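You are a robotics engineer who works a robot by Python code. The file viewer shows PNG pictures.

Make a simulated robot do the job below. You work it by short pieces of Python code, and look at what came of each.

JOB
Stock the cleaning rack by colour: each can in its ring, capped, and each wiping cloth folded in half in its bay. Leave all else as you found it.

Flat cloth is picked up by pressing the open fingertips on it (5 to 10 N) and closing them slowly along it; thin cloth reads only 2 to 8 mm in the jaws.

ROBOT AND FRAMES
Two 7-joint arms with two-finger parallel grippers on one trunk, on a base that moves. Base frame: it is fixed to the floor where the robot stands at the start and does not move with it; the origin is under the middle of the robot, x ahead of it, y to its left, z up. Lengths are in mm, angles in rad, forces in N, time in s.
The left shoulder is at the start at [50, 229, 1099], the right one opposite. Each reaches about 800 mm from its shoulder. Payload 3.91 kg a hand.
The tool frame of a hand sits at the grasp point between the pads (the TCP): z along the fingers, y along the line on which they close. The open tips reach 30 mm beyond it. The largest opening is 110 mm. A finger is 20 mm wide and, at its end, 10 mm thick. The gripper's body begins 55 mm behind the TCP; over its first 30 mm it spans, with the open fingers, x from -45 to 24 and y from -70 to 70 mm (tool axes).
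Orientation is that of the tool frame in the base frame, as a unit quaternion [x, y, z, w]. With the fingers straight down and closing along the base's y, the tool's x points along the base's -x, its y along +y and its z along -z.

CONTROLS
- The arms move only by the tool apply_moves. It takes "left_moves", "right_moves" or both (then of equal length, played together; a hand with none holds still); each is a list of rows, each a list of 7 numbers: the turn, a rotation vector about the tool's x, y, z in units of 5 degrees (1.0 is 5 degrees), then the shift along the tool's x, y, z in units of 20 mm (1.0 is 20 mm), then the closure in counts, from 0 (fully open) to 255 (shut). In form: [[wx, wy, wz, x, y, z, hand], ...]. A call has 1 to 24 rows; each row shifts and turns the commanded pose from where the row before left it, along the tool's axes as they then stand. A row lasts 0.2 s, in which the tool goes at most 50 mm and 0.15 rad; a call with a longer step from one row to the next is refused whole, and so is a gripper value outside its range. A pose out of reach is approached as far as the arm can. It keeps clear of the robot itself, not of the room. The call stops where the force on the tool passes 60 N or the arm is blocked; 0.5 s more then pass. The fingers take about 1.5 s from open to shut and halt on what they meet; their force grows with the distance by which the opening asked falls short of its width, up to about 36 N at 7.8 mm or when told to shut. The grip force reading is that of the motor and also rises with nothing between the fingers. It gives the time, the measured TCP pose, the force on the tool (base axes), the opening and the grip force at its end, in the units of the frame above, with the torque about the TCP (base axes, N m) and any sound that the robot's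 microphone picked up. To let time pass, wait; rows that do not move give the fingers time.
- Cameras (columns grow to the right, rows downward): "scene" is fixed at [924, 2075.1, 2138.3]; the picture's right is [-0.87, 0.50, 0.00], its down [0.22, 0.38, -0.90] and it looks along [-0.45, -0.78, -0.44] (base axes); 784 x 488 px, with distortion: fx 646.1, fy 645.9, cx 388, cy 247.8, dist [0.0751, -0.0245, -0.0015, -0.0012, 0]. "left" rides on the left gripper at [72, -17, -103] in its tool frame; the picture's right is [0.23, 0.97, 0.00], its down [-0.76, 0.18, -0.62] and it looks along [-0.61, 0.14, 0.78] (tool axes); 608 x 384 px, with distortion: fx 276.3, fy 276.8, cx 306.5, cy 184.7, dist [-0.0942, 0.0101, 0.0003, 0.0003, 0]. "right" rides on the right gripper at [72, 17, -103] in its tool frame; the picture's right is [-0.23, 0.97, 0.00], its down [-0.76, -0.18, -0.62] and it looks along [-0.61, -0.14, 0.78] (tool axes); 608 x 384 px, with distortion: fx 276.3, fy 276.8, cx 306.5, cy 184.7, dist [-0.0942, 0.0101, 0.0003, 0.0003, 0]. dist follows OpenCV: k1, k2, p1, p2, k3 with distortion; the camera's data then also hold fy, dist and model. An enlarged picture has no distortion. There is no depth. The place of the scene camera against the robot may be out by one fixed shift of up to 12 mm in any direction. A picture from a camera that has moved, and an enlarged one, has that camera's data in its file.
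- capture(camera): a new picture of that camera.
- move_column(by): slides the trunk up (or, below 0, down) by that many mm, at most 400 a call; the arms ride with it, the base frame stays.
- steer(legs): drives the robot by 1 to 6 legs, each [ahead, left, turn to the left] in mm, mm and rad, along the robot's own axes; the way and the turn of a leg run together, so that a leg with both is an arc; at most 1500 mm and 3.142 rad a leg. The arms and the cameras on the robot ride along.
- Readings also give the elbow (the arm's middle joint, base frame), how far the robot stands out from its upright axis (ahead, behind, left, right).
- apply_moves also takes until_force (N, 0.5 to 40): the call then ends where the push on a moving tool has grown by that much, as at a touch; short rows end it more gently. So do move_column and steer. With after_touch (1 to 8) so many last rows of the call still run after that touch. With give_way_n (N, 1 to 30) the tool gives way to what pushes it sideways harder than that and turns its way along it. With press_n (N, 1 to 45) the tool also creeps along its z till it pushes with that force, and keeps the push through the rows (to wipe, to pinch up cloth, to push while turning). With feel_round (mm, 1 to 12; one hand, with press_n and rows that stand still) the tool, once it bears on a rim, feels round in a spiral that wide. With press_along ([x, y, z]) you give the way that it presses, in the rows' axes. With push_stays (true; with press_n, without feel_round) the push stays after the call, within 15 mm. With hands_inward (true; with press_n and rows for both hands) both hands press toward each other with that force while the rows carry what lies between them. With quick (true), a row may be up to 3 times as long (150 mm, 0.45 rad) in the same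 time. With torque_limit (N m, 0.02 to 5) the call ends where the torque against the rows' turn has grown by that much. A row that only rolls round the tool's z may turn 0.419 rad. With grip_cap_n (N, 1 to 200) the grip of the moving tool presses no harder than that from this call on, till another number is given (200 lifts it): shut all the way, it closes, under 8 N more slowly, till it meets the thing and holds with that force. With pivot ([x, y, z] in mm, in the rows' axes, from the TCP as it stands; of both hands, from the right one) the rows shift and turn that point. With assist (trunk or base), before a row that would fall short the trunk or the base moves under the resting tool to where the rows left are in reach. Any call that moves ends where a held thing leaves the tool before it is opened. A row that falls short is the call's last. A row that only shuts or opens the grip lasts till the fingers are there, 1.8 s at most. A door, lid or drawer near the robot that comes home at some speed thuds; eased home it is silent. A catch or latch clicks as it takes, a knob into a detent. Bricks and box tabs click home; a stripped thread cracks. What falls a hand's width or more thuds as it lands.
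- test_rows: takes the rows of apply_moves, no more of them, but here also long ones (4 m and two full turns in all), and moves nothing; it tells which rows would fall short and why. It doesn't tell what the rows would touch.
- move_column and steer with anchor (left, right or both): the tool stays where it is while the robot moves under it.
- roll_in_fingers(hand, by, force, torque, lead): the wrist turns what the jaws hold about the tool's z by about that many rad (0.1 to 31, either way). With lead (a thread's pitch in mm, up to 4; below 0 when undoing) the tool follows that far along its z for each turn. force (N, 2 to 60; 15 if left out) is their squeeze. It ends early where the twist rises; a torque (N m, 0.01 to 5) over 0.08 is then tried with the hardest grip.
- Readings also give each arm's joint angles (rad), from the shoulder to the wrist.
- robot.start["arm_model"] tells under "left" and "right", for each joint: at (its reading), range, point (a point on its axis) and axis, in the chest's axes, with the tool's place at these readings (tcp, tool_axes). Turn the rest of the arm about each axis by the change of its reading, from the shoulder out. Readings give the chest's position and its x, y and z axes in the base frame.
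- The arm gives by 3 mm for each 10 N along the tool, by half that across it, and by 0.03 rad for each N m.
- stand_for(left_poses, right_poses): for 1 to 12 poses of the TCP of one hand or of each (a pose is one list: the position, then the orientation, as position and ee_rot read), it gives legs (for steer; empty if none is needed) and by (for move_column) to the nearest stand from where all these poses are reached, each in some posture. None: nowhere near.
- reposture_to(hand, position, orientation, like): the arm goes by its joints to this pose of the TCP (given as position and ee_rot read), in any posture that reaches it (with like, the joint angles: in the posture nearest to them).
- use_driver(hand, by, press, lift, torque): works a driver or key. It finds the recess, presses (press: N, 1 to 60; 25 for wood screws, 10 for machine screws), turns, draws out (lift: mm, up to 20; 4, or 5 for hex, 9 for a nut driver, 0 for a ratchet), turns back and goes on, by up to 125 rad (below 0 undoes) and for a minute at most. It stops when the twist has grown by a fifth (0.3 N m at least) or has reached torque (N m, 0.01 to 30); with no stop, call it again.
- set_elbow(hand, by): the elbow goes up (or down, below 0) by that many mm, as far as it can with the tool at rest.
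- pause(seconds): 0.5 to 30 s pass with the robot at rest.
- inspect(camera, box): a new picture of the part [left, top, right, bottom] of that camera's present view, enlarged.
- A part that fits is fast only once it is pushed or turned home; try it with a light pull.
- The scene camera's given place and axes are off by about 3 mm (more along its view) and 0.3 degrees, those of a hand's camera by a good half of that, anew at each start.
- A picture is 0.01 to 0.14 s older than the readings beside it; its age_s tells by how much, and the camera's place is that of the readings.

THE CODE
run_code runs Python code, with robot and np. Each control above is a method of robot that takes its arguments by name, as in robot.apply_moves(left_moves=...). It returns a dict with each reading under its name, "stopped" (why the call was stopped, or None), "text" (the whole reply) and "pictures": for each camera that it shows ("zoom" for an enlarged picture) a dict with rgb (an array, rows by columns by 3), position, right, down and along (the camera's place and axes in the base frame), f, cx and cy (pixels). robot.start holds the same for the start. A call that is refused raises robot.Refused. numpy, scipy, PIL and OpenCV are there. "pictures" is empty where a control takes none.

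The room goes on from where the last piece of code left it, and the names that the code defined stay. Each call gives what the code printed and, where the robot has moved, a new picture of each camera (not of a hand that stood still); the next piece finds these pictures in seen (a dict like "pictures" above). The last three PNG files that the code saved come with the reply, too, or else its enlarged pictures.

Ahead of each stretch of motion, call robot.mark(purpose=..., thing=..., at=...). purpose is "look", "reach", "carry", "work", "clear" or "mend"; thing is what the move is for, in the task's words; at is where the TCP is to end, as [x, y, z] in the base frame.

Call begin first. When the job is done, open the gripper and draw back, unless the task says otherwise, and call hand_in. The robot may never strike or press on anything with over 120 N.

Request:
begin()

```text
The code runs in /workdir/runs/start0.
t: 0.0
left_position: [498.8, 274.8, 1040.1]
left_ee_rot: [0.0, 1.0, 0.0, 0.0]
left_contact_force: [-0.1, -0.1, -0.7]
left_torque: [0.0, 0.03, 0.01]
left_gripper_width: 109.8
left_grasp_force: 0.0
left_joint angles: [1.548, 0.792, -1.114, 1.518, 1.529, -2.011, 0.716]
left_elbow: [278.6, 435.8, 1103.7]
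right_position: [418.8, -511.2, 1001.6]
right_ee_rot: [-0.001, 1.0, 0.0, 0.001]
right_contact_force: [0.3, -0.6, -1.0]
right_torque: [0.03, -0.02, -0.02]
right_gripper_width: 110.0
right_grasp_force: 0.1
right_joint angles: [2.08, -0.054, 1.89, 1.501, 1.03, 1.354, 1.838]
right_elbow: [325.6, -232.0, 1242.5]
trunk travel left (down, up): [-319.0, 184.0]
robot x, y, heading: [-1.2, 3.7, 0.005]
stands out: [547.0, 295.0, 509.0, 581.0]
chest position: [0.2, -0.7, 1099.1]
chest axes: [[1.0, 0.0, 0.0], [0.0, 1.0, 0.0], [0.0, 0.0, 1.0]]
at 0 s; pictures: scene, right, left
```

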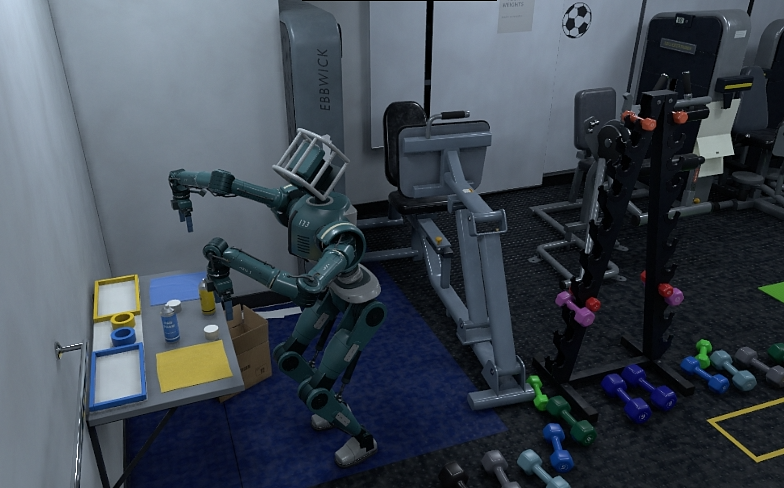

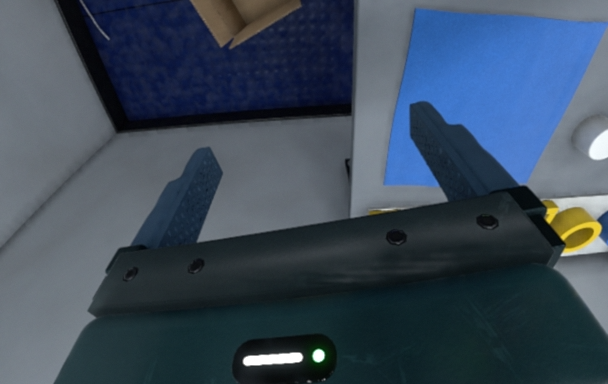

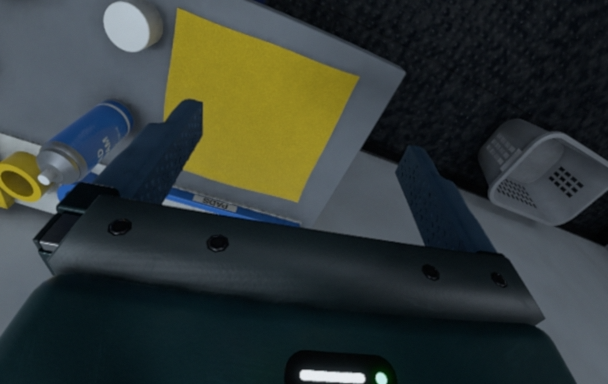

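```python
from PIL import Image
print(robot.start.keys())
for k,v in robot.start['pictures'].items():
    print(k,{a:b for a,b in v.items() if a!='rgb'})
r=robot.inspect(camera='scene',box=[70,255,270,425])
z1=r['pictures']['zoom']; print({a:b for a,b in z1.items() if a!='rgb'}, z1['rgb'].shape)
r=robot.inspect(camera='scene',box=[85,265,185,355])
z2=r['pictures']['zoom']
r=robot.inspect(camera='scene',box=[140,265,240,355])
z3=r['pictures']['zoom']
print(robot.start['arm_model'])
```

```text
dict_keys(['stopped', 'text', 't', 'left_position', 'left_ee_rot', 'left_contact_force', 'left_torque', 'left_gripper_width', 'left_grasp_force', 'left_joint angles', 'left_elbow', 'right_position', 'right_ee_rot', 'right_contact_force', 'right_torque', 'right_gripper_width', 'right_grasp_force', 'right_joint angles', 'right_elbow', 'trunk travel left (down, up)', 'robot x, y, heading', 'stands out', 'chest position', 'chest axes', 'pictures', 'arm_model'])
scene {'position': array([ 924. , 2075.1, 2138.3]), 'right': array([-0.8667,  0.4989,  0.    ]), 'down': array([ 0.2211,  0.3841, -0.8964]), 'along': array([-0.4472, -0.7769, -0.4432]), 'f': 646.1, 'cx': 388.0, 'cy': 247.8, 'fy': 645.9, 'dist': array([ 0.0751, -0.0245, -0.0015, -0.0012,  0.    ]), 'model': 'radial', 'age_s': 0.101}
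right {'position': array([ 345.1, -495.2, 1105.3]), 'right': array([ 2.280e-01,  9.737e-01, -4.000e-04]), 'down': array([ 0.7615, -0.1781,  0.6232]), 'along': array([ 0.6067, -0.1424, -0.782 ]), 'f': 276.3, 'cx': 306.5, 'cy': 184.7, 'fy': 276.8, 'dist': array([-0.0942,  0.0101,  0.0003,  0.0003,  0.    ]), 'model': 'radial', 'age_s': 0.115}
left {'position': array([ 426.2,  257.2, 1143.8]), 'right': array([-0.2275,  0.9737, -0.0012]), 'down': array([0.7614, 0.1786, 0.6232]), 'along': array([ 0.6071,  0.1409, -0.7821]), 'f': 276.3, 'cx': 306.5, 'cy': 184.7, 'fy': 276.8, 'dist': array([-0.0942,  0.0101,  0.0003,  0.0003,  0.    ]), 'model': 'radial', 'age_s': 0.124}
{'position': array([ 924. , 2075.1, 2138.3]), 'right': array([-0.8667,  0.4989,  0.    ]), 'down': array([ 0.2211,  0.3841, -0.8964]), 'along': array([-0.4472, -0.7769, -0.4432]), 'f': 1869.6, 'cx': 1013.2, 'cy': -21.1, 'age_s': 0.101} (488, 784, 3)
{'left': {'at': [1.54828, 0.79203, -1.11387, 1.51931, 1.52926, -2.0101, 0.71471], 'range': [[-1.15192, 2.96706], [-0.40143, 2.56563], [-2.56563, 2.56563], [0.03491, 2.51327], [-2.86234, 2.86234], [-2.00713, 2.00713], [-3.00197, 3.00197]], 'point': [[50.0, 164.6, 0.0], [50.0, 229.0, 0.0], [115.3, 295.2, -1.5], [280.6, 437.1, 3.6], [359.7, 395.0, 43.7], [499.2, 274.1, 130.4], [499.2, 274.1, 75.4]], 'axis': [[0.0, -1.0, 0.0], [0.0226, 0.0, 0.9997], [-0.7022, -0.7118, 0.0158], [0.2937, -0.3098, -0.9043], [-0.6839, 0.5928, -0.4252], [-0.6551, -0.7556, 0.0003], [0.0002, 0.0002, 1.0]], 'slides': [False, False, False, False, False, False, False], 'tcp': [499.1, 274.0, -59.6], 'tool_axes': [[-1.0, -0.0005, 0.0002], [-0.0005, 1.0, -0.0002], [-0.0002, -0.0002, -1.0]]}, 'right': {'at': [2.08043, -0.05411, 1.89054, 1.50063, 1.03009, 1.35385, 1.83731], 'range': [[-1.15192, 2.96706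], [-0.40143, 2.56563], [-2.56563, 2.56563], [0.03491, 2.51327], [-2.86234, 2.86234], [-2.00713, 2.00713], [-3.00197, 3.00197]], 'point': [[50.0, -164.6, 0.0], [50.0, -229.0, 0.0], [131.1, -224.0, 45.3], [324.2, -231.2, 146.0], [366.1, -319.2, 135.5], [418.9, -511.3, 91.7], [419.0, -511.3, 36.7]], 'axis': [[0.0, -1.0, 0.0], [0.4879, 0.0, -0.8729], [0.8716, 0.0541, 0.4872], [0.4483, 0.3138, -0.837], [0.2588, -0.9418, -0.2145], [0.9643, 0.2648, 0.0007], [0.0009, -0.0005, -1.0]], 'slides': [False, False, False, False, False, False, False], 'tcp': [419.1, -511.4, -98.3], 'tool_axes': [[-1.0, -0.0015, -0.0009], [-0.0015, 1.0, -0.0005], [0.0009, -0.0005, -1.0]]}}
at 0 s; pictures: 002_zoom.png, 003_zoom.png, 004_zoom.png
```

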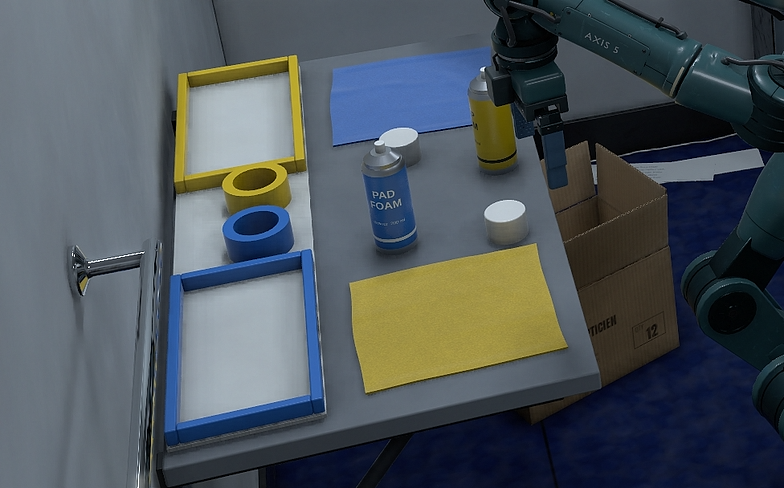

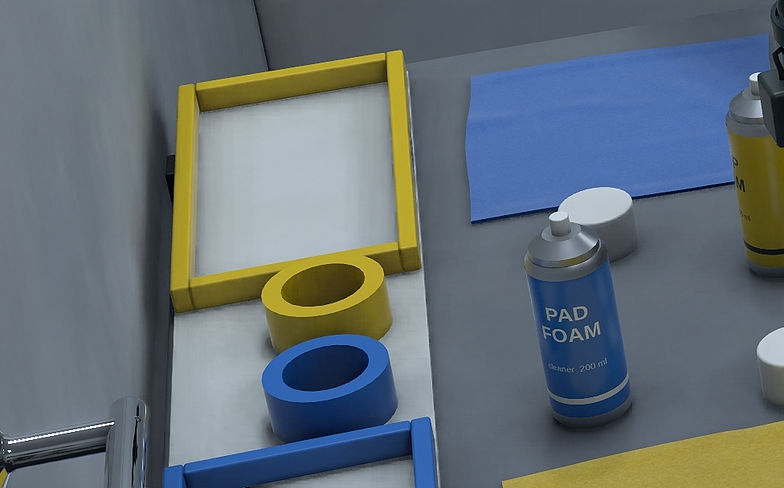

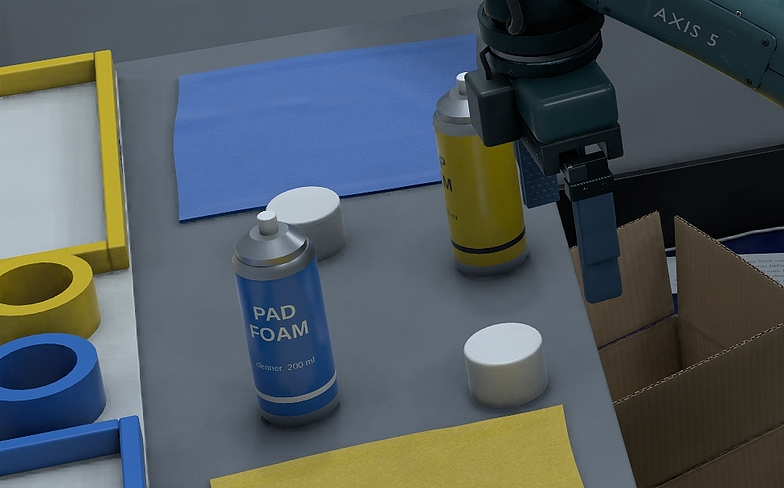

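```python
import cv2
from scipy.spatial.transform import Rotation as Rot
def ray(p,u,v):
    fx=p['f']; fy=p.get('fy',fx)
    if 'dist' in p and p['dist'] is not None:
        K=np.array([[fx,0,p['cx']],[0,fy,p['cy']],[0,0,1.]])
        xy=cv2.undistortPointsIter(np.array([[[u,v]]],float),K,np.array(p['dist'],float),None,None,(3,100,1e-10))[0,0]
    else: xy=[(u-p['cx'])/fx,(v-p['cy'])/fy]
    d=np.array(p['along'])+xy[0]*np.array(p['right'])+xy[1]*np.array(p['down'])
    return np.array(p['position'],float),d/np.linalg.norm(d)
def onz(p,u,v,z):
    o,d=ray(p,u,v); return o+d*(z-o[2])/d[2]
def proj(p,X):
    X=np.atleast_2d(np.array(X,float))-np.array(p['position'])
    c=np.stack([X@np.array(p['right']),X@np.array(p['down']),X@np.array(p['along'])],1)
    x=c[:,0]/c[:,2];y=c[:,1]/c[:,2]
    if 'dist' in p and p['dist'] is not None:
        k1,k2,p1,p2,k3=p['dist'];r2=x*x+y*y;k=1+k1*r2+k2*r2**2+k3*r2**3
        x,y=x*k+2*p1*x*y+p2*(r2+2*x*x),y*k+p1*(r2+2*y*y)+2*p2*x*y
    return np.stack([p['cx']+p['f']*x,p['cy']+p.get('fy',p['f'])*y],1)
def tri(*obs):
    A=np.zeros((3,3));b=np.zeros(3);rs=[]
    for p,u,v in obs:
        o,d=ray(p,u,v);M=np.eye(3)-np.outer(d,d);A+=M;b+=M@o;rs.append((o,M))
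    X=np.linalg.solve(A,b)
    return X,[float(np.linalg.norm(M@(X-o))) for o,M in rs]
np.set_printoptions(precision=3,suppress=True,linewidth=150)
S0=robot.start['pictures']
zl=robot.inspect(camera='left',box=[0,0,380,240])['pictures']['zoom']
zr=robot.inspect(camera='right',box=[330,0,608,260])['pictures']['zoom']
z4=robot.inspect(camera='scene',box=[80,325,250,425])['pictures']['zoom']
```

```text
at 0 s; pictures: 005_zoom.png, 006_zoom.png, 007_zoom.png
```

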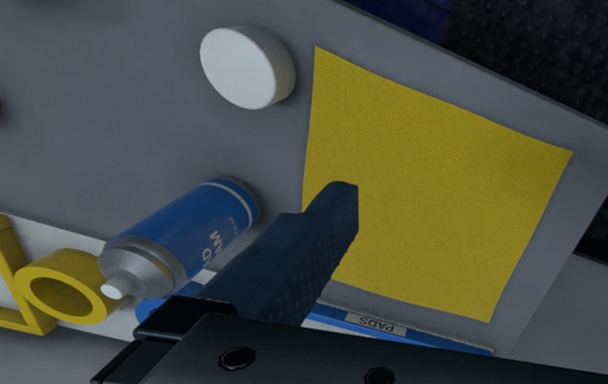

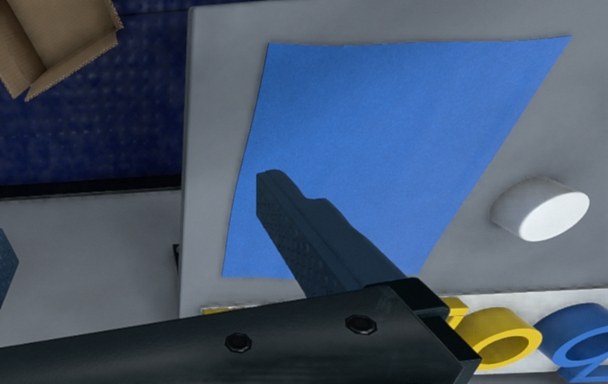

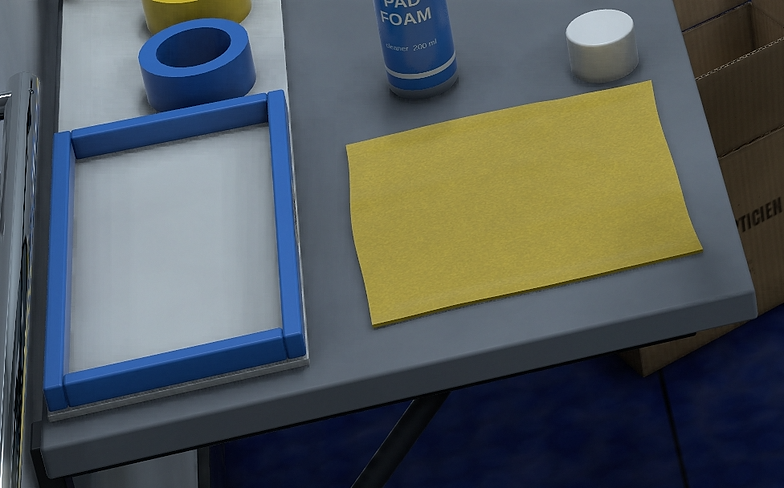

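```python
print('Y near lo',tri((z4,651,80),(zl,316,45)))
print('Y near hi',tri((z4,703,250),(zl,573,151)))
print('Y far hi',tri((z4,372,324),(zl,490,322)))
print('B far lo',tri((z2,472,75),(zr,222,277)))
print('cap1 top',tri((z3,503,344),(zl,238,68)))
print('cap2 top',tri((z3,303,205),(zr,554,216)))
print('blue nozzle',tri((z3,266,215),(zl,112,291)))
print('yellow ring',tri((z2,323,284),(zl,60,296)),tri((z2,323,284),(zr,505,349)))
print('table corner',tri((z4,752,287),(S0['left'],405,72)))
```

```text
Y near lo (array([478.347, 138.69 , 838.657]), [2.0386655791530384, 2.038665579152971])
Y near hi (array([506.245, 337.748, 825.115]), [0.026595717778263715, 0.026595717778100308])
Y far hi (array([719.361, 308.815, 822.371]), [6.29490599545789, 6.294905995457922])
B far lo (array([ 592.361, -450.102,  827.539]), [6.686705566669123, 6.686705566669168])
cap1 top (array([499.585,  98.538, 867.772]), [4.473161916258474, 4.473161916258605])
cap2 top (array([ 565.613, -178.836,  848.875]), [2.3505409133516797, 2.3505409133514177])
blue nozzle (array([622.975,  45.331, 966.31 ]), [10.34925838337556, 10.34925838337565])
yellow ring (array([ 752.747, -126.929,  860.66 ]), [11.216628731143361, 11.216628731143631]) (array([ 748.121, -149.118,  854.814]), [7.227727255136214, 7.227727255136343])
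table corner (array([489.047, 388.301, 820.773]), [0.47889831277563166, 0.4788983127756327])
at 0 s; pictures: none, as the robot has not moved
```

```python
def show(p,pts=(),name='a.png',s=1,lines=()):
    im=p['rgb'].copy()
    if s!=1: im=cv2.resize(im,None,fx=s,fy=s,interpolation=cv2.INTER_CUBIC)
    for L in lines:
        uv=(proj(p,L)+.5)*s-.5
        cv2.polylines(im,[np.round(uv*16).astype(np.int32)],True,(255,0,0),1,cv2.LINE_AA,4)
    if len(pts):
        for u,v in (proj(p,pts)+.5)*s-.5:
            cv2.circle(im,(int(round(u*16)),int(round(v*16))),32,(255,0,0),-1,cv2.LINE_AA,4)
    Image.fromarray(im).save(name)
def tips(P):
    P=np.array(P);return [P+[dx,sy*dy,-30] for dx in(-10,10) for sy in(-1,1) for dy in(55,65)]
zfl=robot.inspect(camera='scene',box=[185,275,265,335])['pictures']['zoom']
zfr=robot.inspect(camera='scene',box=[145,185,225,245])['pictures']['zoom']
show(zfl,tips(robot.start['left_position']),'a.png');show(zfr,tips(robot.start['right_position']),'b.png')
show(S0['left'],tips(robot.start['left_position']),'c.png',2)
```

```text
at 0 s; pictures: a.png, b.png, c.png
```

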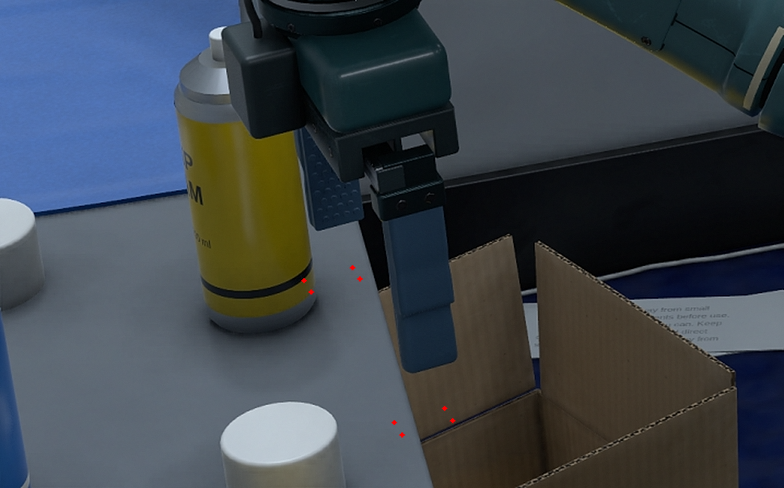

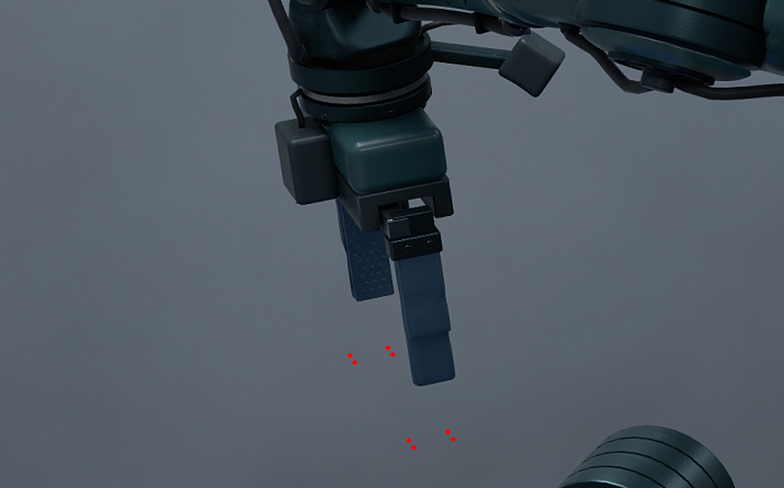

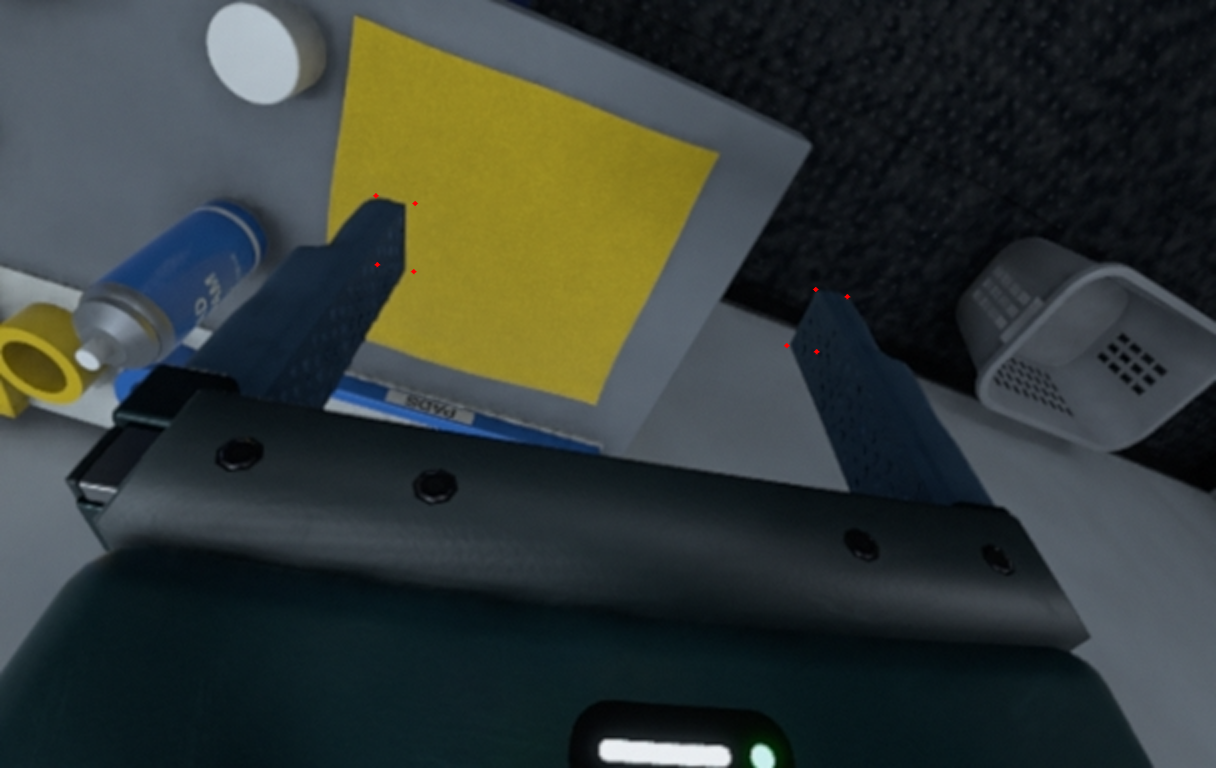

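```python
from scipy.optimize import least_squares
CORR={k:np.zeros(6) for k in('scene','left','right')}
def fix(p,cam,c=None):
    c=CORR[cam] if c is None else c
    M=np.stack([p['right'],p['down'],p['along']],1)
    M2=M@Rot.from_rotvec(c[3:]).as_matrix()
    q=dict(p);q['position']=np.array(p['position'])+M@c[:3];q['right'],q['down'],q['along']=M2.T
    return q
Lp=np.array(robot.start['left_position']);Rp=np.array(robot.start['right_position'])
known=[('scene',zfl,(430.5,369),Lp+[0,64,-30],3),('scene',zfl,(339.5,225.5),Lp+[0,-55.5,-30],3),
('scene',zfr,(435.5,383),Rp+[0,64,-30],3),('scene',zfr,(375,298),Rp+[0,-55.5,-30],3),
('left',S0['left'],(202.3,119.3),Lp+[0,-55.5,-30],1.5),('left',S0['left'],(402,158.5),Lp+[0,55.5,-30],1.5)]
shared={'Ynl':[('scene',z4,651,80),('left',zl,316,45)],'Ynh':[('scene',z4,703,250),('left',zl,573,151)],
'Yfh':[('scene',z4,372,324),('left',zl,490,322)],'Bfl':[('scene',z2,472,75),('right',zr,222,277)],
'cap1':[('scene',z3,503,344),('left',zl,238,68)],'cap2':[('scene',z3,303,205),('right',zr,554,216)],
'noz':[('scene',z3,266,215),('left',zl,112,291)],'yr':[('scene',z2,323,284),('left',zl,60,296),('right',zr,505,349)]}
def ba(known,shared,flat=(),same=()):
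    names=list(shared);X0=np.concatenate([tri(*[(fix(p,c),u,v) for c,p,u,v in shared[n]])[0] for n in names])
    def res(x):
        C={'scene':x[:6],'left':x[6:12],'right':x[12:18]};X=dict(zip(names,x[18:].reshape(-1,3)));r=[]
        r+=list(C['scene'][:3]/8)+list(C['scene'][3:]/0.0055)
        for k in('left','right'): r+=list(C[k][:3]/2)+list(C[k][3:]/0.0035)
        for c,p,uv,P,s in known: r+=list((proj(fix(p,c,C[c]),P)[0]-uv)/s)
        for n in names:
            for c,p,u,v in shared[n]: r+=list((proj(fix(p,c,C[c]),X[n])[0]-[u,v])/1.2)
        for g in [flat]+list(same):
            if len(g): z=np.array([X[n][2] for n in g]);r+=list((z-z.mean())/1.)
        return np.array(r)
    s=least_squares(res,np.concatenate([CORR['scene'],CORR['left'],CORR['right'],X0]),x_scale='jac')
    x=s.x
    return {'scene':x[:6],'left':x[6:12],'right':x[12:18]},dict(zip(names,x[18:].reshape(-1,3))),s.fun
C,X,f=ba(known,shared,['Ynl','Ynh','Yfh','Bfl'],[['cap1','cap2']])
print(C);print(X);print(f)
```

```text
{'scene': array([-3.47 ,  4.363,  4.426, -0.008,  0.   , -0.004]), 'left': array([ 0.401, -0.286,  1.644, -0.   ,  0.   ,  0.001]), 'right': array([-0.113, -0.281, -0.379,  0.   ,  0.   ,  0.001])}
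{'Ynl': array([482.469, 127.632, 803.342]), 'Ynh': array([512.098, 344.28 , 802.805]), 'Yfh': array([729.503, 314.047, 803.46 ]), 'Bfl': array([ 604.604, -443.901,  803.142]), 'cap1': array([504.853,  83.13 , 832.039]), 'cap2': array([ 576.871, -157.798,  831.792]), 'noz': array([630.873,  40.576, 946.723]), 'yr': array([ 760.634, -131.782,  840.383])}
[-0.434  0.545  0.553 -1.5    0.036 -0.719  0.201 -0.143  0.822 -0.086  0.086  0.376 -0.057 -0.141 -0.19   0.025  0.012  0.223 -0.141 -0.647 -0.312
 -0.042  0.058  0.179  0.368  0.29   0.91  -0.479 -0.764  0.292 -0.172  0.164  0.019 -0.185 -0.305 -0.331  0.4   -0.11   0.404  0.436 -0.72   0.487
 -0.125 -0.11   0.072 -0.202  0.124  0.211 -0.163  0.09  -0.338 -0.149  0.098 -0.385  0.113  0.217 -0.143  0.155  0.274 -0.177  0.351 -0.125 -0.246
  0.625  0.155 -0.383  0.273 -0.045  0.124 -0.124]
at 0 s; pictures: none, as the robot has not moved
```

```python
CORR.update(C)
F=lambda p:fix(p,'scene')
print('yellow cloth',[onz(F(z4),*uv,803) for uv in[(651,80),(703,250),(372,324),(347,145)]])
print('blue cloth',[onz(fix(zr,'right'),*uv,803) for uv in[(268,42),(571,36),(222,277)]],[onz(F(z2),*uv,803) for uv in[(471,221),(472,75)]])
for z in(825,835):
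  print('blue bay top',[onz(F(z4),*uv,z) for uv in[(283,90),(303,335),(45,389),(54,132)]])
  print('yellow bay top',[onz(F(z2),*uv,z) for uv in[(402,51),(417,248),(170,290),(179,85)]])
print('rack base',[onz(F(z4),*uv,800) for uv in[(308,366),(48,420)]])
print('rings',onz(F(z2),323,284,840),onz(F(z2),325,367,840))
print('table',[onz(F(z4),*uv,800) for uv in[(752,287),(42,452)]],onz(fix(zr,'right'),192,8,800))
za=robot.inspect(camera='scene',box=[150,292,200,346])['pictures']['zoom']
zb=robot.inspect(camera='scene',box=[185,272,235,342])['pictures']['zoom']
zc=robot.inspect(camera='scene',box=[95,303,150,353])['pictures']['zoom']
```

```text
yellow cloth [array([482.192, 126.907, 803.   ]), array([512.116, 345.036, 803.   ]), array([729.649, 312.665, 803.   ]), array([699.373,  98.293, 803.   ])]
blue cloth [array([ 391.129, -398.929,  803.   ]), array([ 437.295, -186.61 ,  803.   ]), array([ 605.064, -443.977,  803.   ])] [array([ 650.361, -229.32 ,  803.   ]), array([ 604.598, -443.959,  803.   ])]
blue bay top [array([728.924,  38.132, 825.   ]), array([774.739, 330.825, 825.   ]), array([929.324, 304.104, 825.   ]), array([883.083,  10.837, 825.   ])]
yellow bay top [array([ 647.972, -466.122,  825.   ]), array([ 694.659, -173.534,  825.   ]), array([ 849.739, -200.785,  825.   ]), array([ 802.274, -493.711,  825.   ])]
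blue bay top [array([730.431,  53.685, 835.   ]), array([775.896, 344.14 , 835.   ]), array([929.299, 317.623, 835.   ]), array([883.411,  26.599, 835.   ])]
yellow bay top [array([ 650.098, -446.712,  835.   ]), array([ 696.429, -156.361,  835.   ]), array([ 850.322, -183.405,  835.   ]), array([ 803.22, -474.09,  835.  ])]
rack base [array([775.621, 331.483, 800.   ]), array([932.085, 303.175, 800.   ])]
rings [ 760.9   -132.333  840.   ] [777.681 -29.524 840.   ]
table [array([494.709, 396.917, 800.   ]), array([939.805, 333.347, 800.   ])] [ 359.118 -450.091  800.   ]
at 0 s; pictures: 010_zoom.png, 011_zoom.png, 012_zoom.png
```

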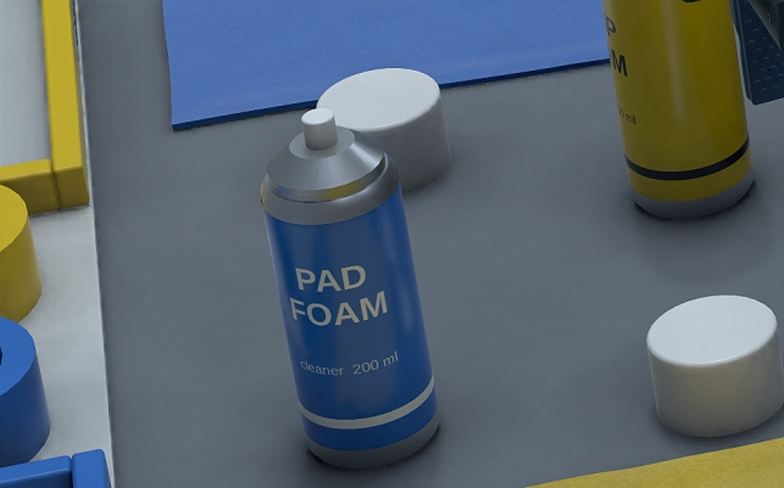

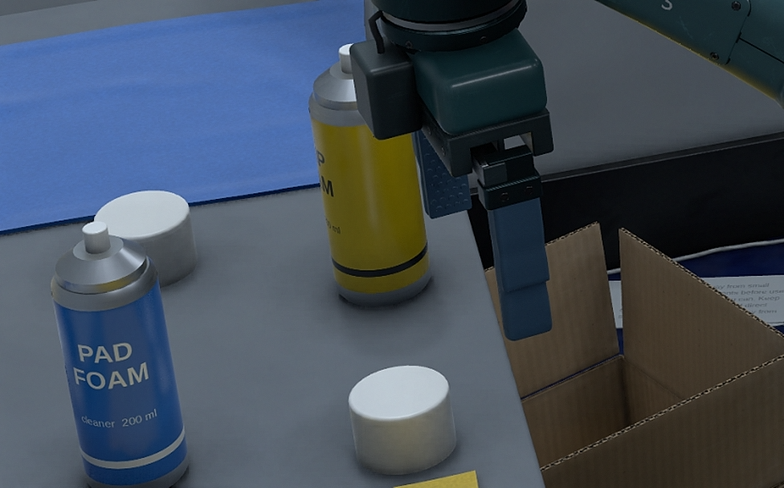

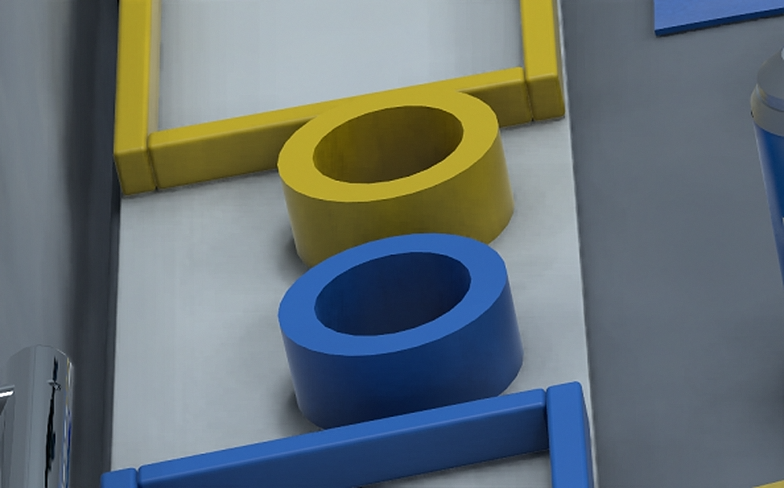

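```python
zd=robot.inspect(camera='scene',box=[170,270,420,480])['pictures']['zoom']
ze=robot.inspect(camera='scene',box=[0,250,260,488])['pictures']['zoom']
zg=robot.inspect(camera='right',box=[40,0,400,200])['pictures']['zoom']
```

```text
at 0 s; pictures: 013_zoom.png, 014_zoom.png, 015_zoom.png
```

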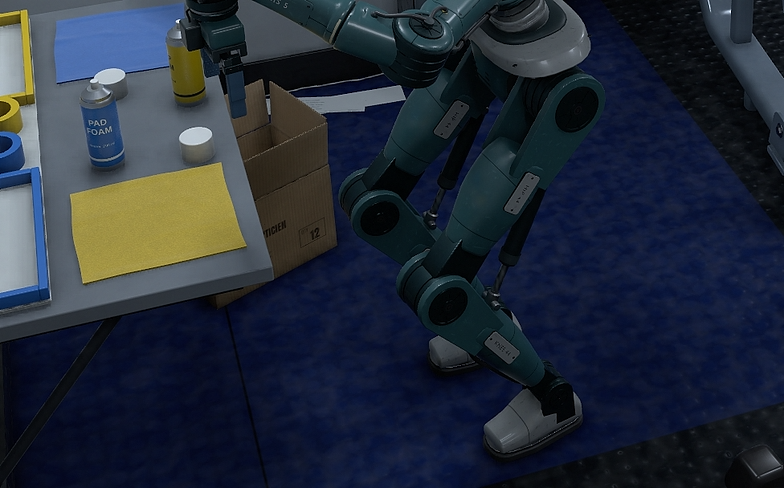

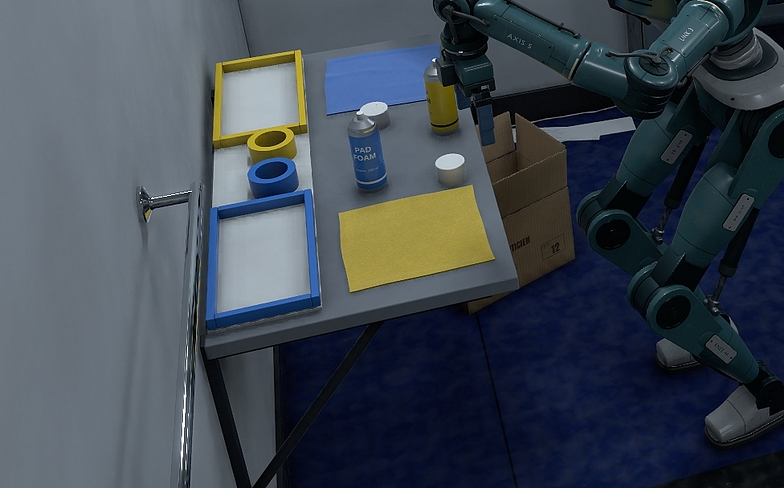

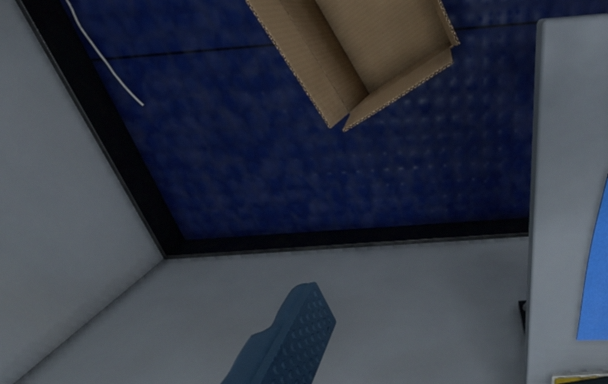

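```python
TH=np.radians(-9.1);U=np.array([np.cos(TH),np.sin(TH),0]);V=np.array([-np.sin(TH),np.cos(TH),0]);Z=np.array([0,0,1.])
def uvz(P): P=np.array(P,float);return np.array([P@U,P@V,P@Z])
def W(u,v,z): return u*U+v*V+z*Z
for n,P in [('box',onz(F(zd),337,245,0)),('box',onz(F(zd),217,307,0)),('toeL',onz(F(zd),484,450,0)),('toeR',onz(F(zd),429,362,0)),
 ('wall',onz(fix(zg,'right'),185,240,0)),('wall',onz(fix(zg,'right'),520,219,0)),('sidewall',onz(fix(zg,'right'),62,10,0))]: print(n,P,uvz(P))
def ony(p,u,v,y):
    o,d=ray(p,u,v); return o+d*(y-o[1])/d[1]
print('knee',ony(F(zd),397,285,130),ony(F(zd),339,195,-130))
def onu(p,u,v,uu):
    o,d=ray(p,u,v); return o+d*(uu-o@U)/(d@U)
print('rail mount',uvz(onu(F(ze),143,203,920)),uvz(onu(F(ze),143,203,900)),'rail end',uvz(onu(F(ze),197,185,860)))
def circ(c,r,z=None,n=48):
    a=np.linspace(0,2*np.pi,n,endpoint=False);z=c[2] if z is None else z
    return np.stack([c[0]+r*np.cos(a),c[1]+r*np.sin(a),np.full(n,z)],1)
yc=onz(F(zb),350,49,946.7);print('yellow can',yc)
bc=X['noz']
show(F(za),name='a.png',s=1.5,lines=[circ(bc,25,800),circ(bc,25,917),circ(bc,22,924),circ(bc,6,946.7),circ(X['cap1'],25),circ(X['cap1'],25,800),circ(X['cap2'],25),circ(X['cap2'],25,800),circ(yc,25,800)])
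show(F(zb),name='b.png',s=1.5,lines=[circ(yc,25,800),circ(yc,25,917),circ(yc,22,924),circ(yc,6,946.7)])
yr=onz(F(z2),323,284,840);br=onz(F(z2),325,367,840)
show(F(zc),name='c.png',s=1.5,lines=[circ(yr,28),circ(yr,42),circ(yr,42,805),circ(br,28),circ(br,42),circ(br,42,805)])
```

```text
box [  84.37  -602.839    0.   ] [ 178.652 -581.908    0.   ]
box [ 381.302 -529.386    0.   ] [ 460.23  -462.417    0.   ]
toeL [ 65.278 118.268   0.   ] [ 45.751 127.104   0.   ]
toeR [  58.399 -152.55     0.   ] [  81.791 -141.394    0.   ]
wall [  663.379 -1389.98      0.   ] [  874.866 -1267.566     0.   ]
wall [ 822.195 -438.367    0.   ] [ 881.178 -302.813    0.   ]
sidewall [  149.203 -1311.32      0.   ] [  354.721 -1271.218     0.   ]
knee [217.349 130.    462.444] [ 220.521 -130.     485.427]
rail mount [ 920.     390.961 1007.873] [ 900.     499.033 1075.352] rail end [860.    298.429 963.769]
yellow can [471.462 -74.723 946.7  ]
at 0 s; pictures: a.png, b.png, c.png
```

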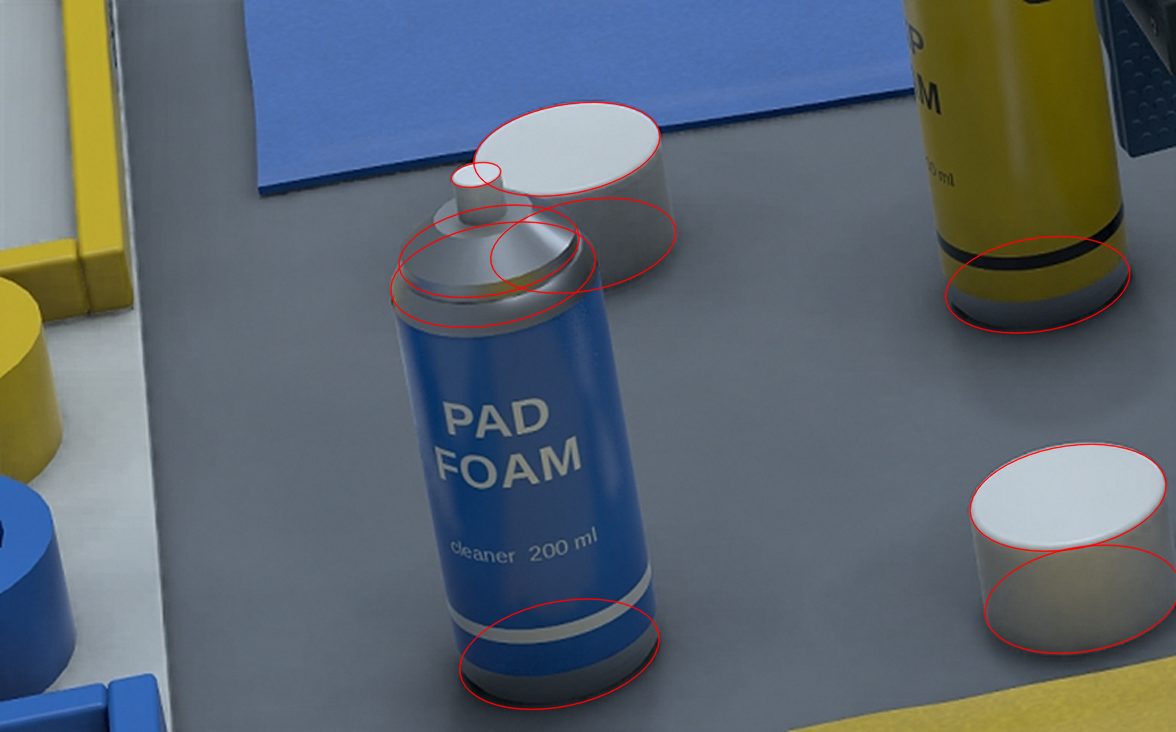

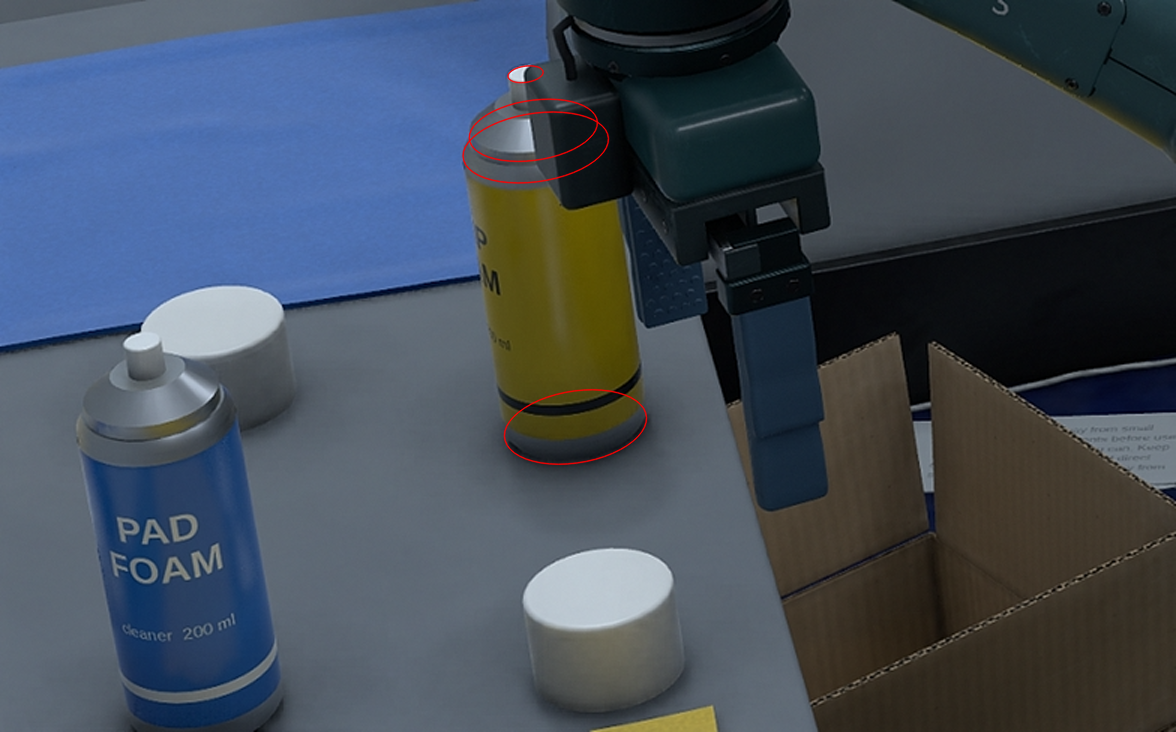

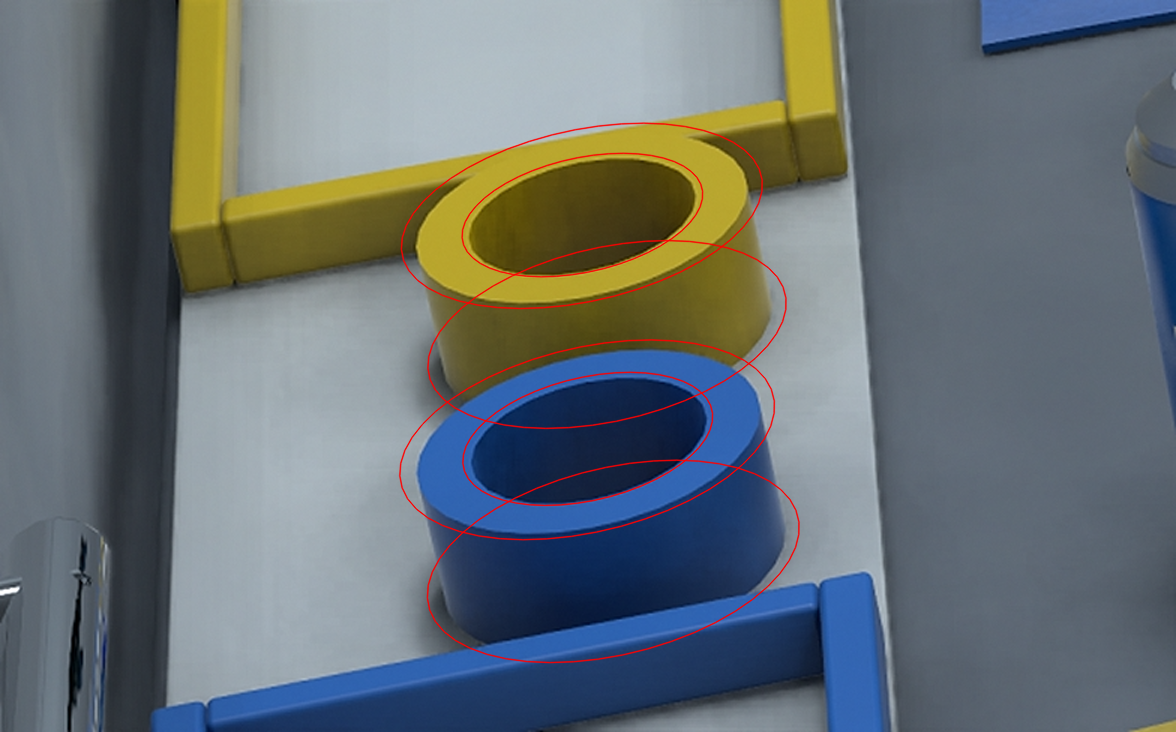

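```python
from scipy.spatial.transform import Slerp
from scipy.interpolate import PchipInterpolator
ST=dict(robot.start)
def upd(r,quiet=False):
    ST.update({k:v for k,v in r.items() if k!='pictures'})
    if not quiet: print(r['text'])
    return r
def pose(h): return np.array(ST[h+'_position'],float),Rot.from_quat(ST[h+'_ee_rot'])
R0=Rot.from_quat([0,1,0,0])
def ORI(yaw=0,tilt=0,th=None):
    # yaw (deg) from the table's u axis; tilt (deg): fingers lean toward +u
    th=TH if th is None else th
    return Rot.from_rotvec(Z*th)*Rot.from_rotvec([0,-np.radians(tilt),0])*Rot.from_rotvec(Z*np.radians(yaw))*R0
def cnt(w): return float(np.clip(255*(1-w/110.),0,255))
def torows(p0,r0,seq):
    rows=[]
    for p,r,w in seq:
        rows.append(list(map(float,np.r_[np.degrees((r0.inv()*r).as_rotvec())/5,r0.inv().apply(np.array(p)-p0)/20,cnt(w)])))
        p0,r0=np.array(p,float),r
    return rows
def virt(seq,u,v,th):
    Rb=Rot.from_rotvec(Z*th).inv();b=W(u,v,0)
    return [(Rb.apply(p-b),Rb*r,w) for p,r,w in seq]
def at(P,z): return np.array([P[0],P[1],z],float)
c1=X['cap1'];c2=X['cap2']
for n,P in dict(bc=bc,yc=yc,br=br,yr=yr,c1=c1,c2=c2).items(): print(n,uvz(P))
oL=ORI(-20);oR=ORI(-20)
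sL=[(at(bc,1000),oL,80),(at(bc,905),oL,80),(at(bc,970),oL,49),(at(br,970),oL,49),(at(br,910),oL,49),(at(br,1000),oL,80),(at(c1,920),oL,80),(at(c1,838),oL,80),(at(c1,950),oL,50),(at(br,1005),oL,50),(at(br,960),oL,50)]
sR=[(at(yc,1000),oR,80),(at(yc,905),oR,80),(at(yc,970),oR,49),(at(yr,970),oR,49),(at(yr,910),oR,49),(at(yr,1000),oR,80),(at(c2,920),oR,80),(at(c2,838),oR,80),(at(c2,950),oR,50),(at(yr,1005),oR,50),(at(yr,960),oR,50)]
print(robot.test_rows(left_moves=torows(*pose('left'),virt(sL,200,43,TH)))['text'])
print(robot.test_rows(right_moves=torows(*pose('right'),virt(sR,200,43,TH)))['text'])
for d in(70,80):
  for yawR in(-90,90):
    a=[(W(563,314+d+40,950),ORI(-45),50),(W(563,314+d,900),ORI(-90),50),(W(563,314+d,832),ORI(-90),50),(W(600,314+d,960),ORI(-90,20),0),(W(830,314+d,940),ORI(-90,35),0),(W(750,314+d,845),ORI(-90,35),0)]
    b=[(p-V*(2*d+(80 if i==0 else 0)),ORI(yawR*(.5 if i==0 else 1),[0,0,0,20,35,35][i]),w) for i,(p,r,w) in enumerate(a)]
    print(d,yawR,robot.test_rows(left_moves=torows(*pose('left'),virt(a,200,280,TH)),right_moves=torows(*pose('right'),virt(b,200,280,TH)))['text'])
```

```text
bc [616.516 139.843 946.723]
yc [477.346   0.783 946.7  ]
br [772.563  93.844 840.   ]
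yr [772.253 -10.324 840.   ]
c1 [485.351 161.93  832.039]
c2 [594.568 -64.576 831.792]
every row is in reach
right hand would fall short: row 1, 2, 3, 4, 5, 6, 7, 8, 9, 10, 11 (row 1: joint 2, 3 at its end (1 is at the shoulder); short by 280.0 mm and 0.192 rad; another posture of the arm reaches the last pose; with assist the robot looks for a place from which the rows are in reach)
70 -90 right hand would fall short: row 1, 2, 3, 4, 5, 6 (row 1: the arm would meet the robot's body; short by 238.0 mm and 0.419 rad; another posture of the arm reaches the last pose; with assist the robot looks for a place from which the rows are in reach)
70 90 right hand would fall short: row 1, 2, 3, 4, 5, 6 (row 1: the arm would meet the robot's body; short by 238.0 mm and 0.419 rad; another posture of the arm reaches the last pose; with assist the robot looks for a place from which the rows are in reach)
80 -90 right hand would fall short: row 1, 2, 3, 4, 5, 6 (row 1: the arm would meet the robot's body; short by 228.0 mm and 0.419 rad; another posture of the arm reaches the last pose; with assist the robot looks for a place from which the rows are in reach)
80 90 right hand would fall short: row 1, 2, 3, 4, 5, 6 (row 1: the arm would meet the robot's body; short by 228.0 mm and 0.419 rad; another posture of the arm reaches the last pose; with assist the robot looks for a place from which the rows are in reach)
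at 0 s; pictures: scene
```

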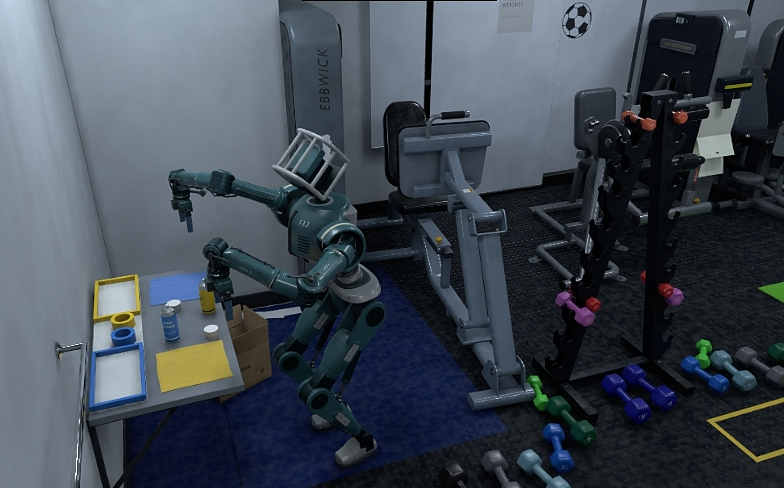

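```python
AM=robot.start['arm_model']
def fk(h,q):
    m=AM[h];R=Rot.identity();t=np.zeros(3);pts=[]
    for i in range(7):
        p=np.array(m['point'][i]);a=np.array(m['axis'][i]);a=a/np.linalg.norm(a)
        pts.append(R.apply(p)+t)
        Ri=Rot.from_rotvec(a*(q[i]-m['at'][i]));t=t+R.apply(p-Ri.apply(p));R=R*Ri
    return R.apply(m['tcp'])+t,R*Rot.from_matrix(np.array(m['tool_axes']).T),pts
def ik(h,P,Rr,q0,ez=None):
    rg=np.array(AM[h]['range'])
    def f(q):
        p,r,pts=fk(h,q);e=list(p-P)+list((r.inv()*Rr).as_rotvec()*300)+list((q-q0)*.3)
        if ez is not None:e.append((pts[3][2]-ez)*.05)
        return e
    s=least_squares(f,np.clip(q0,rg[:,0]+.01,rg[:,1]-.01),bounds=(rg[:,0],rg[:,1]))
    return s.x,np.linalg.norm(s.fun[:6]),fk(h,s.x)[2][3]
qm=np.array([1.548,0.792,1.114,1.518,-1.529,-1.9,-0.716])
for P,yaw in[((360,-230,1020-1099),10),((330,-200,1010-1099),20),((277,-42,1000-1099),20),((277,-42,905-1099),20),((572,-53,1000-1099),20)]:
    for ez in(0,50): print(P,ez,ik('right',np.array(P),ORI(yaw,0,0),qm,ez))
def mir(seq):
    M=np.diag([1,-1,1.]);return [(M@p,Rot.from_matrix(M@r.as_matrix()@M),w) for p,r,w in seq]
for u0 in(180,200):
  oR=ORI(20)
  sR=[(p,oR,w) for p,r,w in sR]
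  print(u0,robot.test_rows(left_moves=torows(*pose('left'),mir(virt(sR,u0,43,TH))))['text'])
  print(u0,robot.test_rows(left_moves=torows(*pose('left'),virt(sL,u0,43,TH)))['text'])
```

```text
(360, -230, -79) 0 (array([ 1.669, -0.401,  1.32 ,  1.835, -1.758, -2.007, -1.647]), np.float64(159.45370510944815), array([ 341.04 , -125.728,   33.711]))
(360, -230, -79) 50 (array([ 1.67 , -0.401,  1.321,  1.834, -1.758, -2.007, -1.647]), np.float64(159.4536628107303), array([ 341.01 , -125.731,   33.982]))
(330, -200, -89) 0 (array([ 1.635, -0.401,  1.27 ,  2.184, -1.832, -2.007, -2.176]), np.float64(187.74128955243023), array([ 341.863, -125.48 ,   24.6  ]))
(330, -200, -89) 50 (array([ 1.636, -0.401,  1.271,  2.184, -1.833, -2.007, -2.175]), np.float64(187.74128699865878), array([ 341.847, -125.482,   24.8  ]))
(277, -42, -99) 0 (array([ 1.717, -0.401,  1.066,  2.513, -2.296, -2.007, -2.611]), np.float64(305.1129021580795), array([ 337.72 , -124.014,   51.968]))
(277, -42, -99) 50 (array([ 1.717, -0.401,  1.066,  2.513, -2.296, -2.007, -2.61 ]), np.float64(305.1128766707629), array([ 337.697, -124.017,   52.103]))
(277, -42, -194) 0 (array([ 2.476, -0.401,  2.566,  2.513, -1.779, -1.035, -1.929]), np.float64(223.85248425184912), array([ 242.023, -117.889,  217.458]))
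(277, -42, -194) 50 (array([ 2.477, -0.401,  2.566,  2.513, -1.78 , -1.035, -1.929]), np.float64(223.85226963087695), array([ 241.91 , -117.889,  217.558]))
(572, -53, -99) 0 (array([ 1.887, -0.401,  2.566,  0.347, -2.467, -1.667, -0.15 ]), np.float64(42.73208207814383), array([ 330.449, -117.889,   74.225]))
(572, -53, -99) 50 (array([ 1.888, -0.401,  2.566,  0.347, -2.467, -1.666, -0.151]), np.float64(42.73168151320359), array([ 330.412, -117.889,   74.365]))
180 every row is in reach
180 every row is in reach
200 every row is in reach
200 every row is in reach
at 0 s; pictures: scene
```

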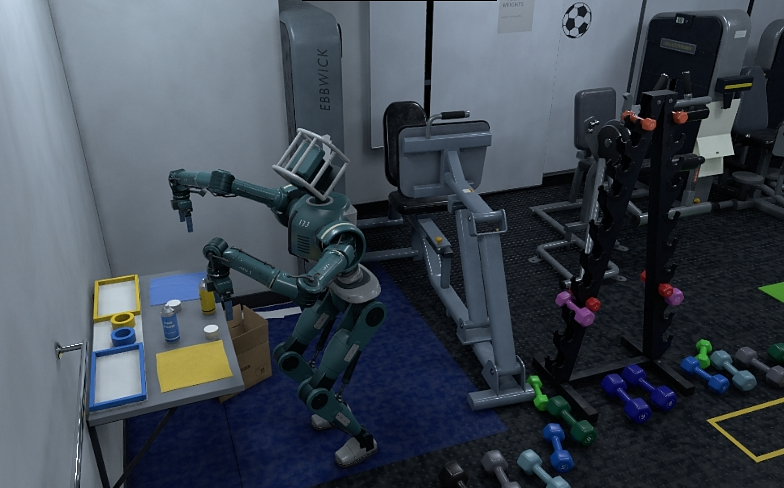

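```python
import itertools
ql=np.array(AM['left']['at']);pl,rl,ptl=fk('left',ql)
for s in itertools.product([1,-1],repeat=4):
    q=ql*np.array([1,1,s[0],1,s[1],s[2],s[3]]);p,r,pt=fk('right',q)
    e=np.linalg.norm(p-pl*[1,-1,1])
    if e<60: print(s,e,(r.inv()*rl).magnitude(),q)
```

```text
(1, 1, 1, 1) 0.17485632853605595 0.0009138613055721343 [ 1.548  0.792 -1.114  1.519  1.529 -2.01   0.715]
(1, 1, 1, -1) 0.18110904227272914 1.428569835130183 [ 1.548  0.792 -1.114  1.519  1.529 -2.01  -0.715]
(1, -1, -1, 1) 14.33047956783158 3.107146347657102 [ 1.548  0.792 -1.114  1.519 -1.529  2.01   0.715]
(1, -1, -1, -1) 14.358074386665209 1.6789725547452572 [ 1.548  0.792 -1.114  1.519 -1.529  2.01  -0.715]
at 0 s; pictures: none, as the robot has not moved
```

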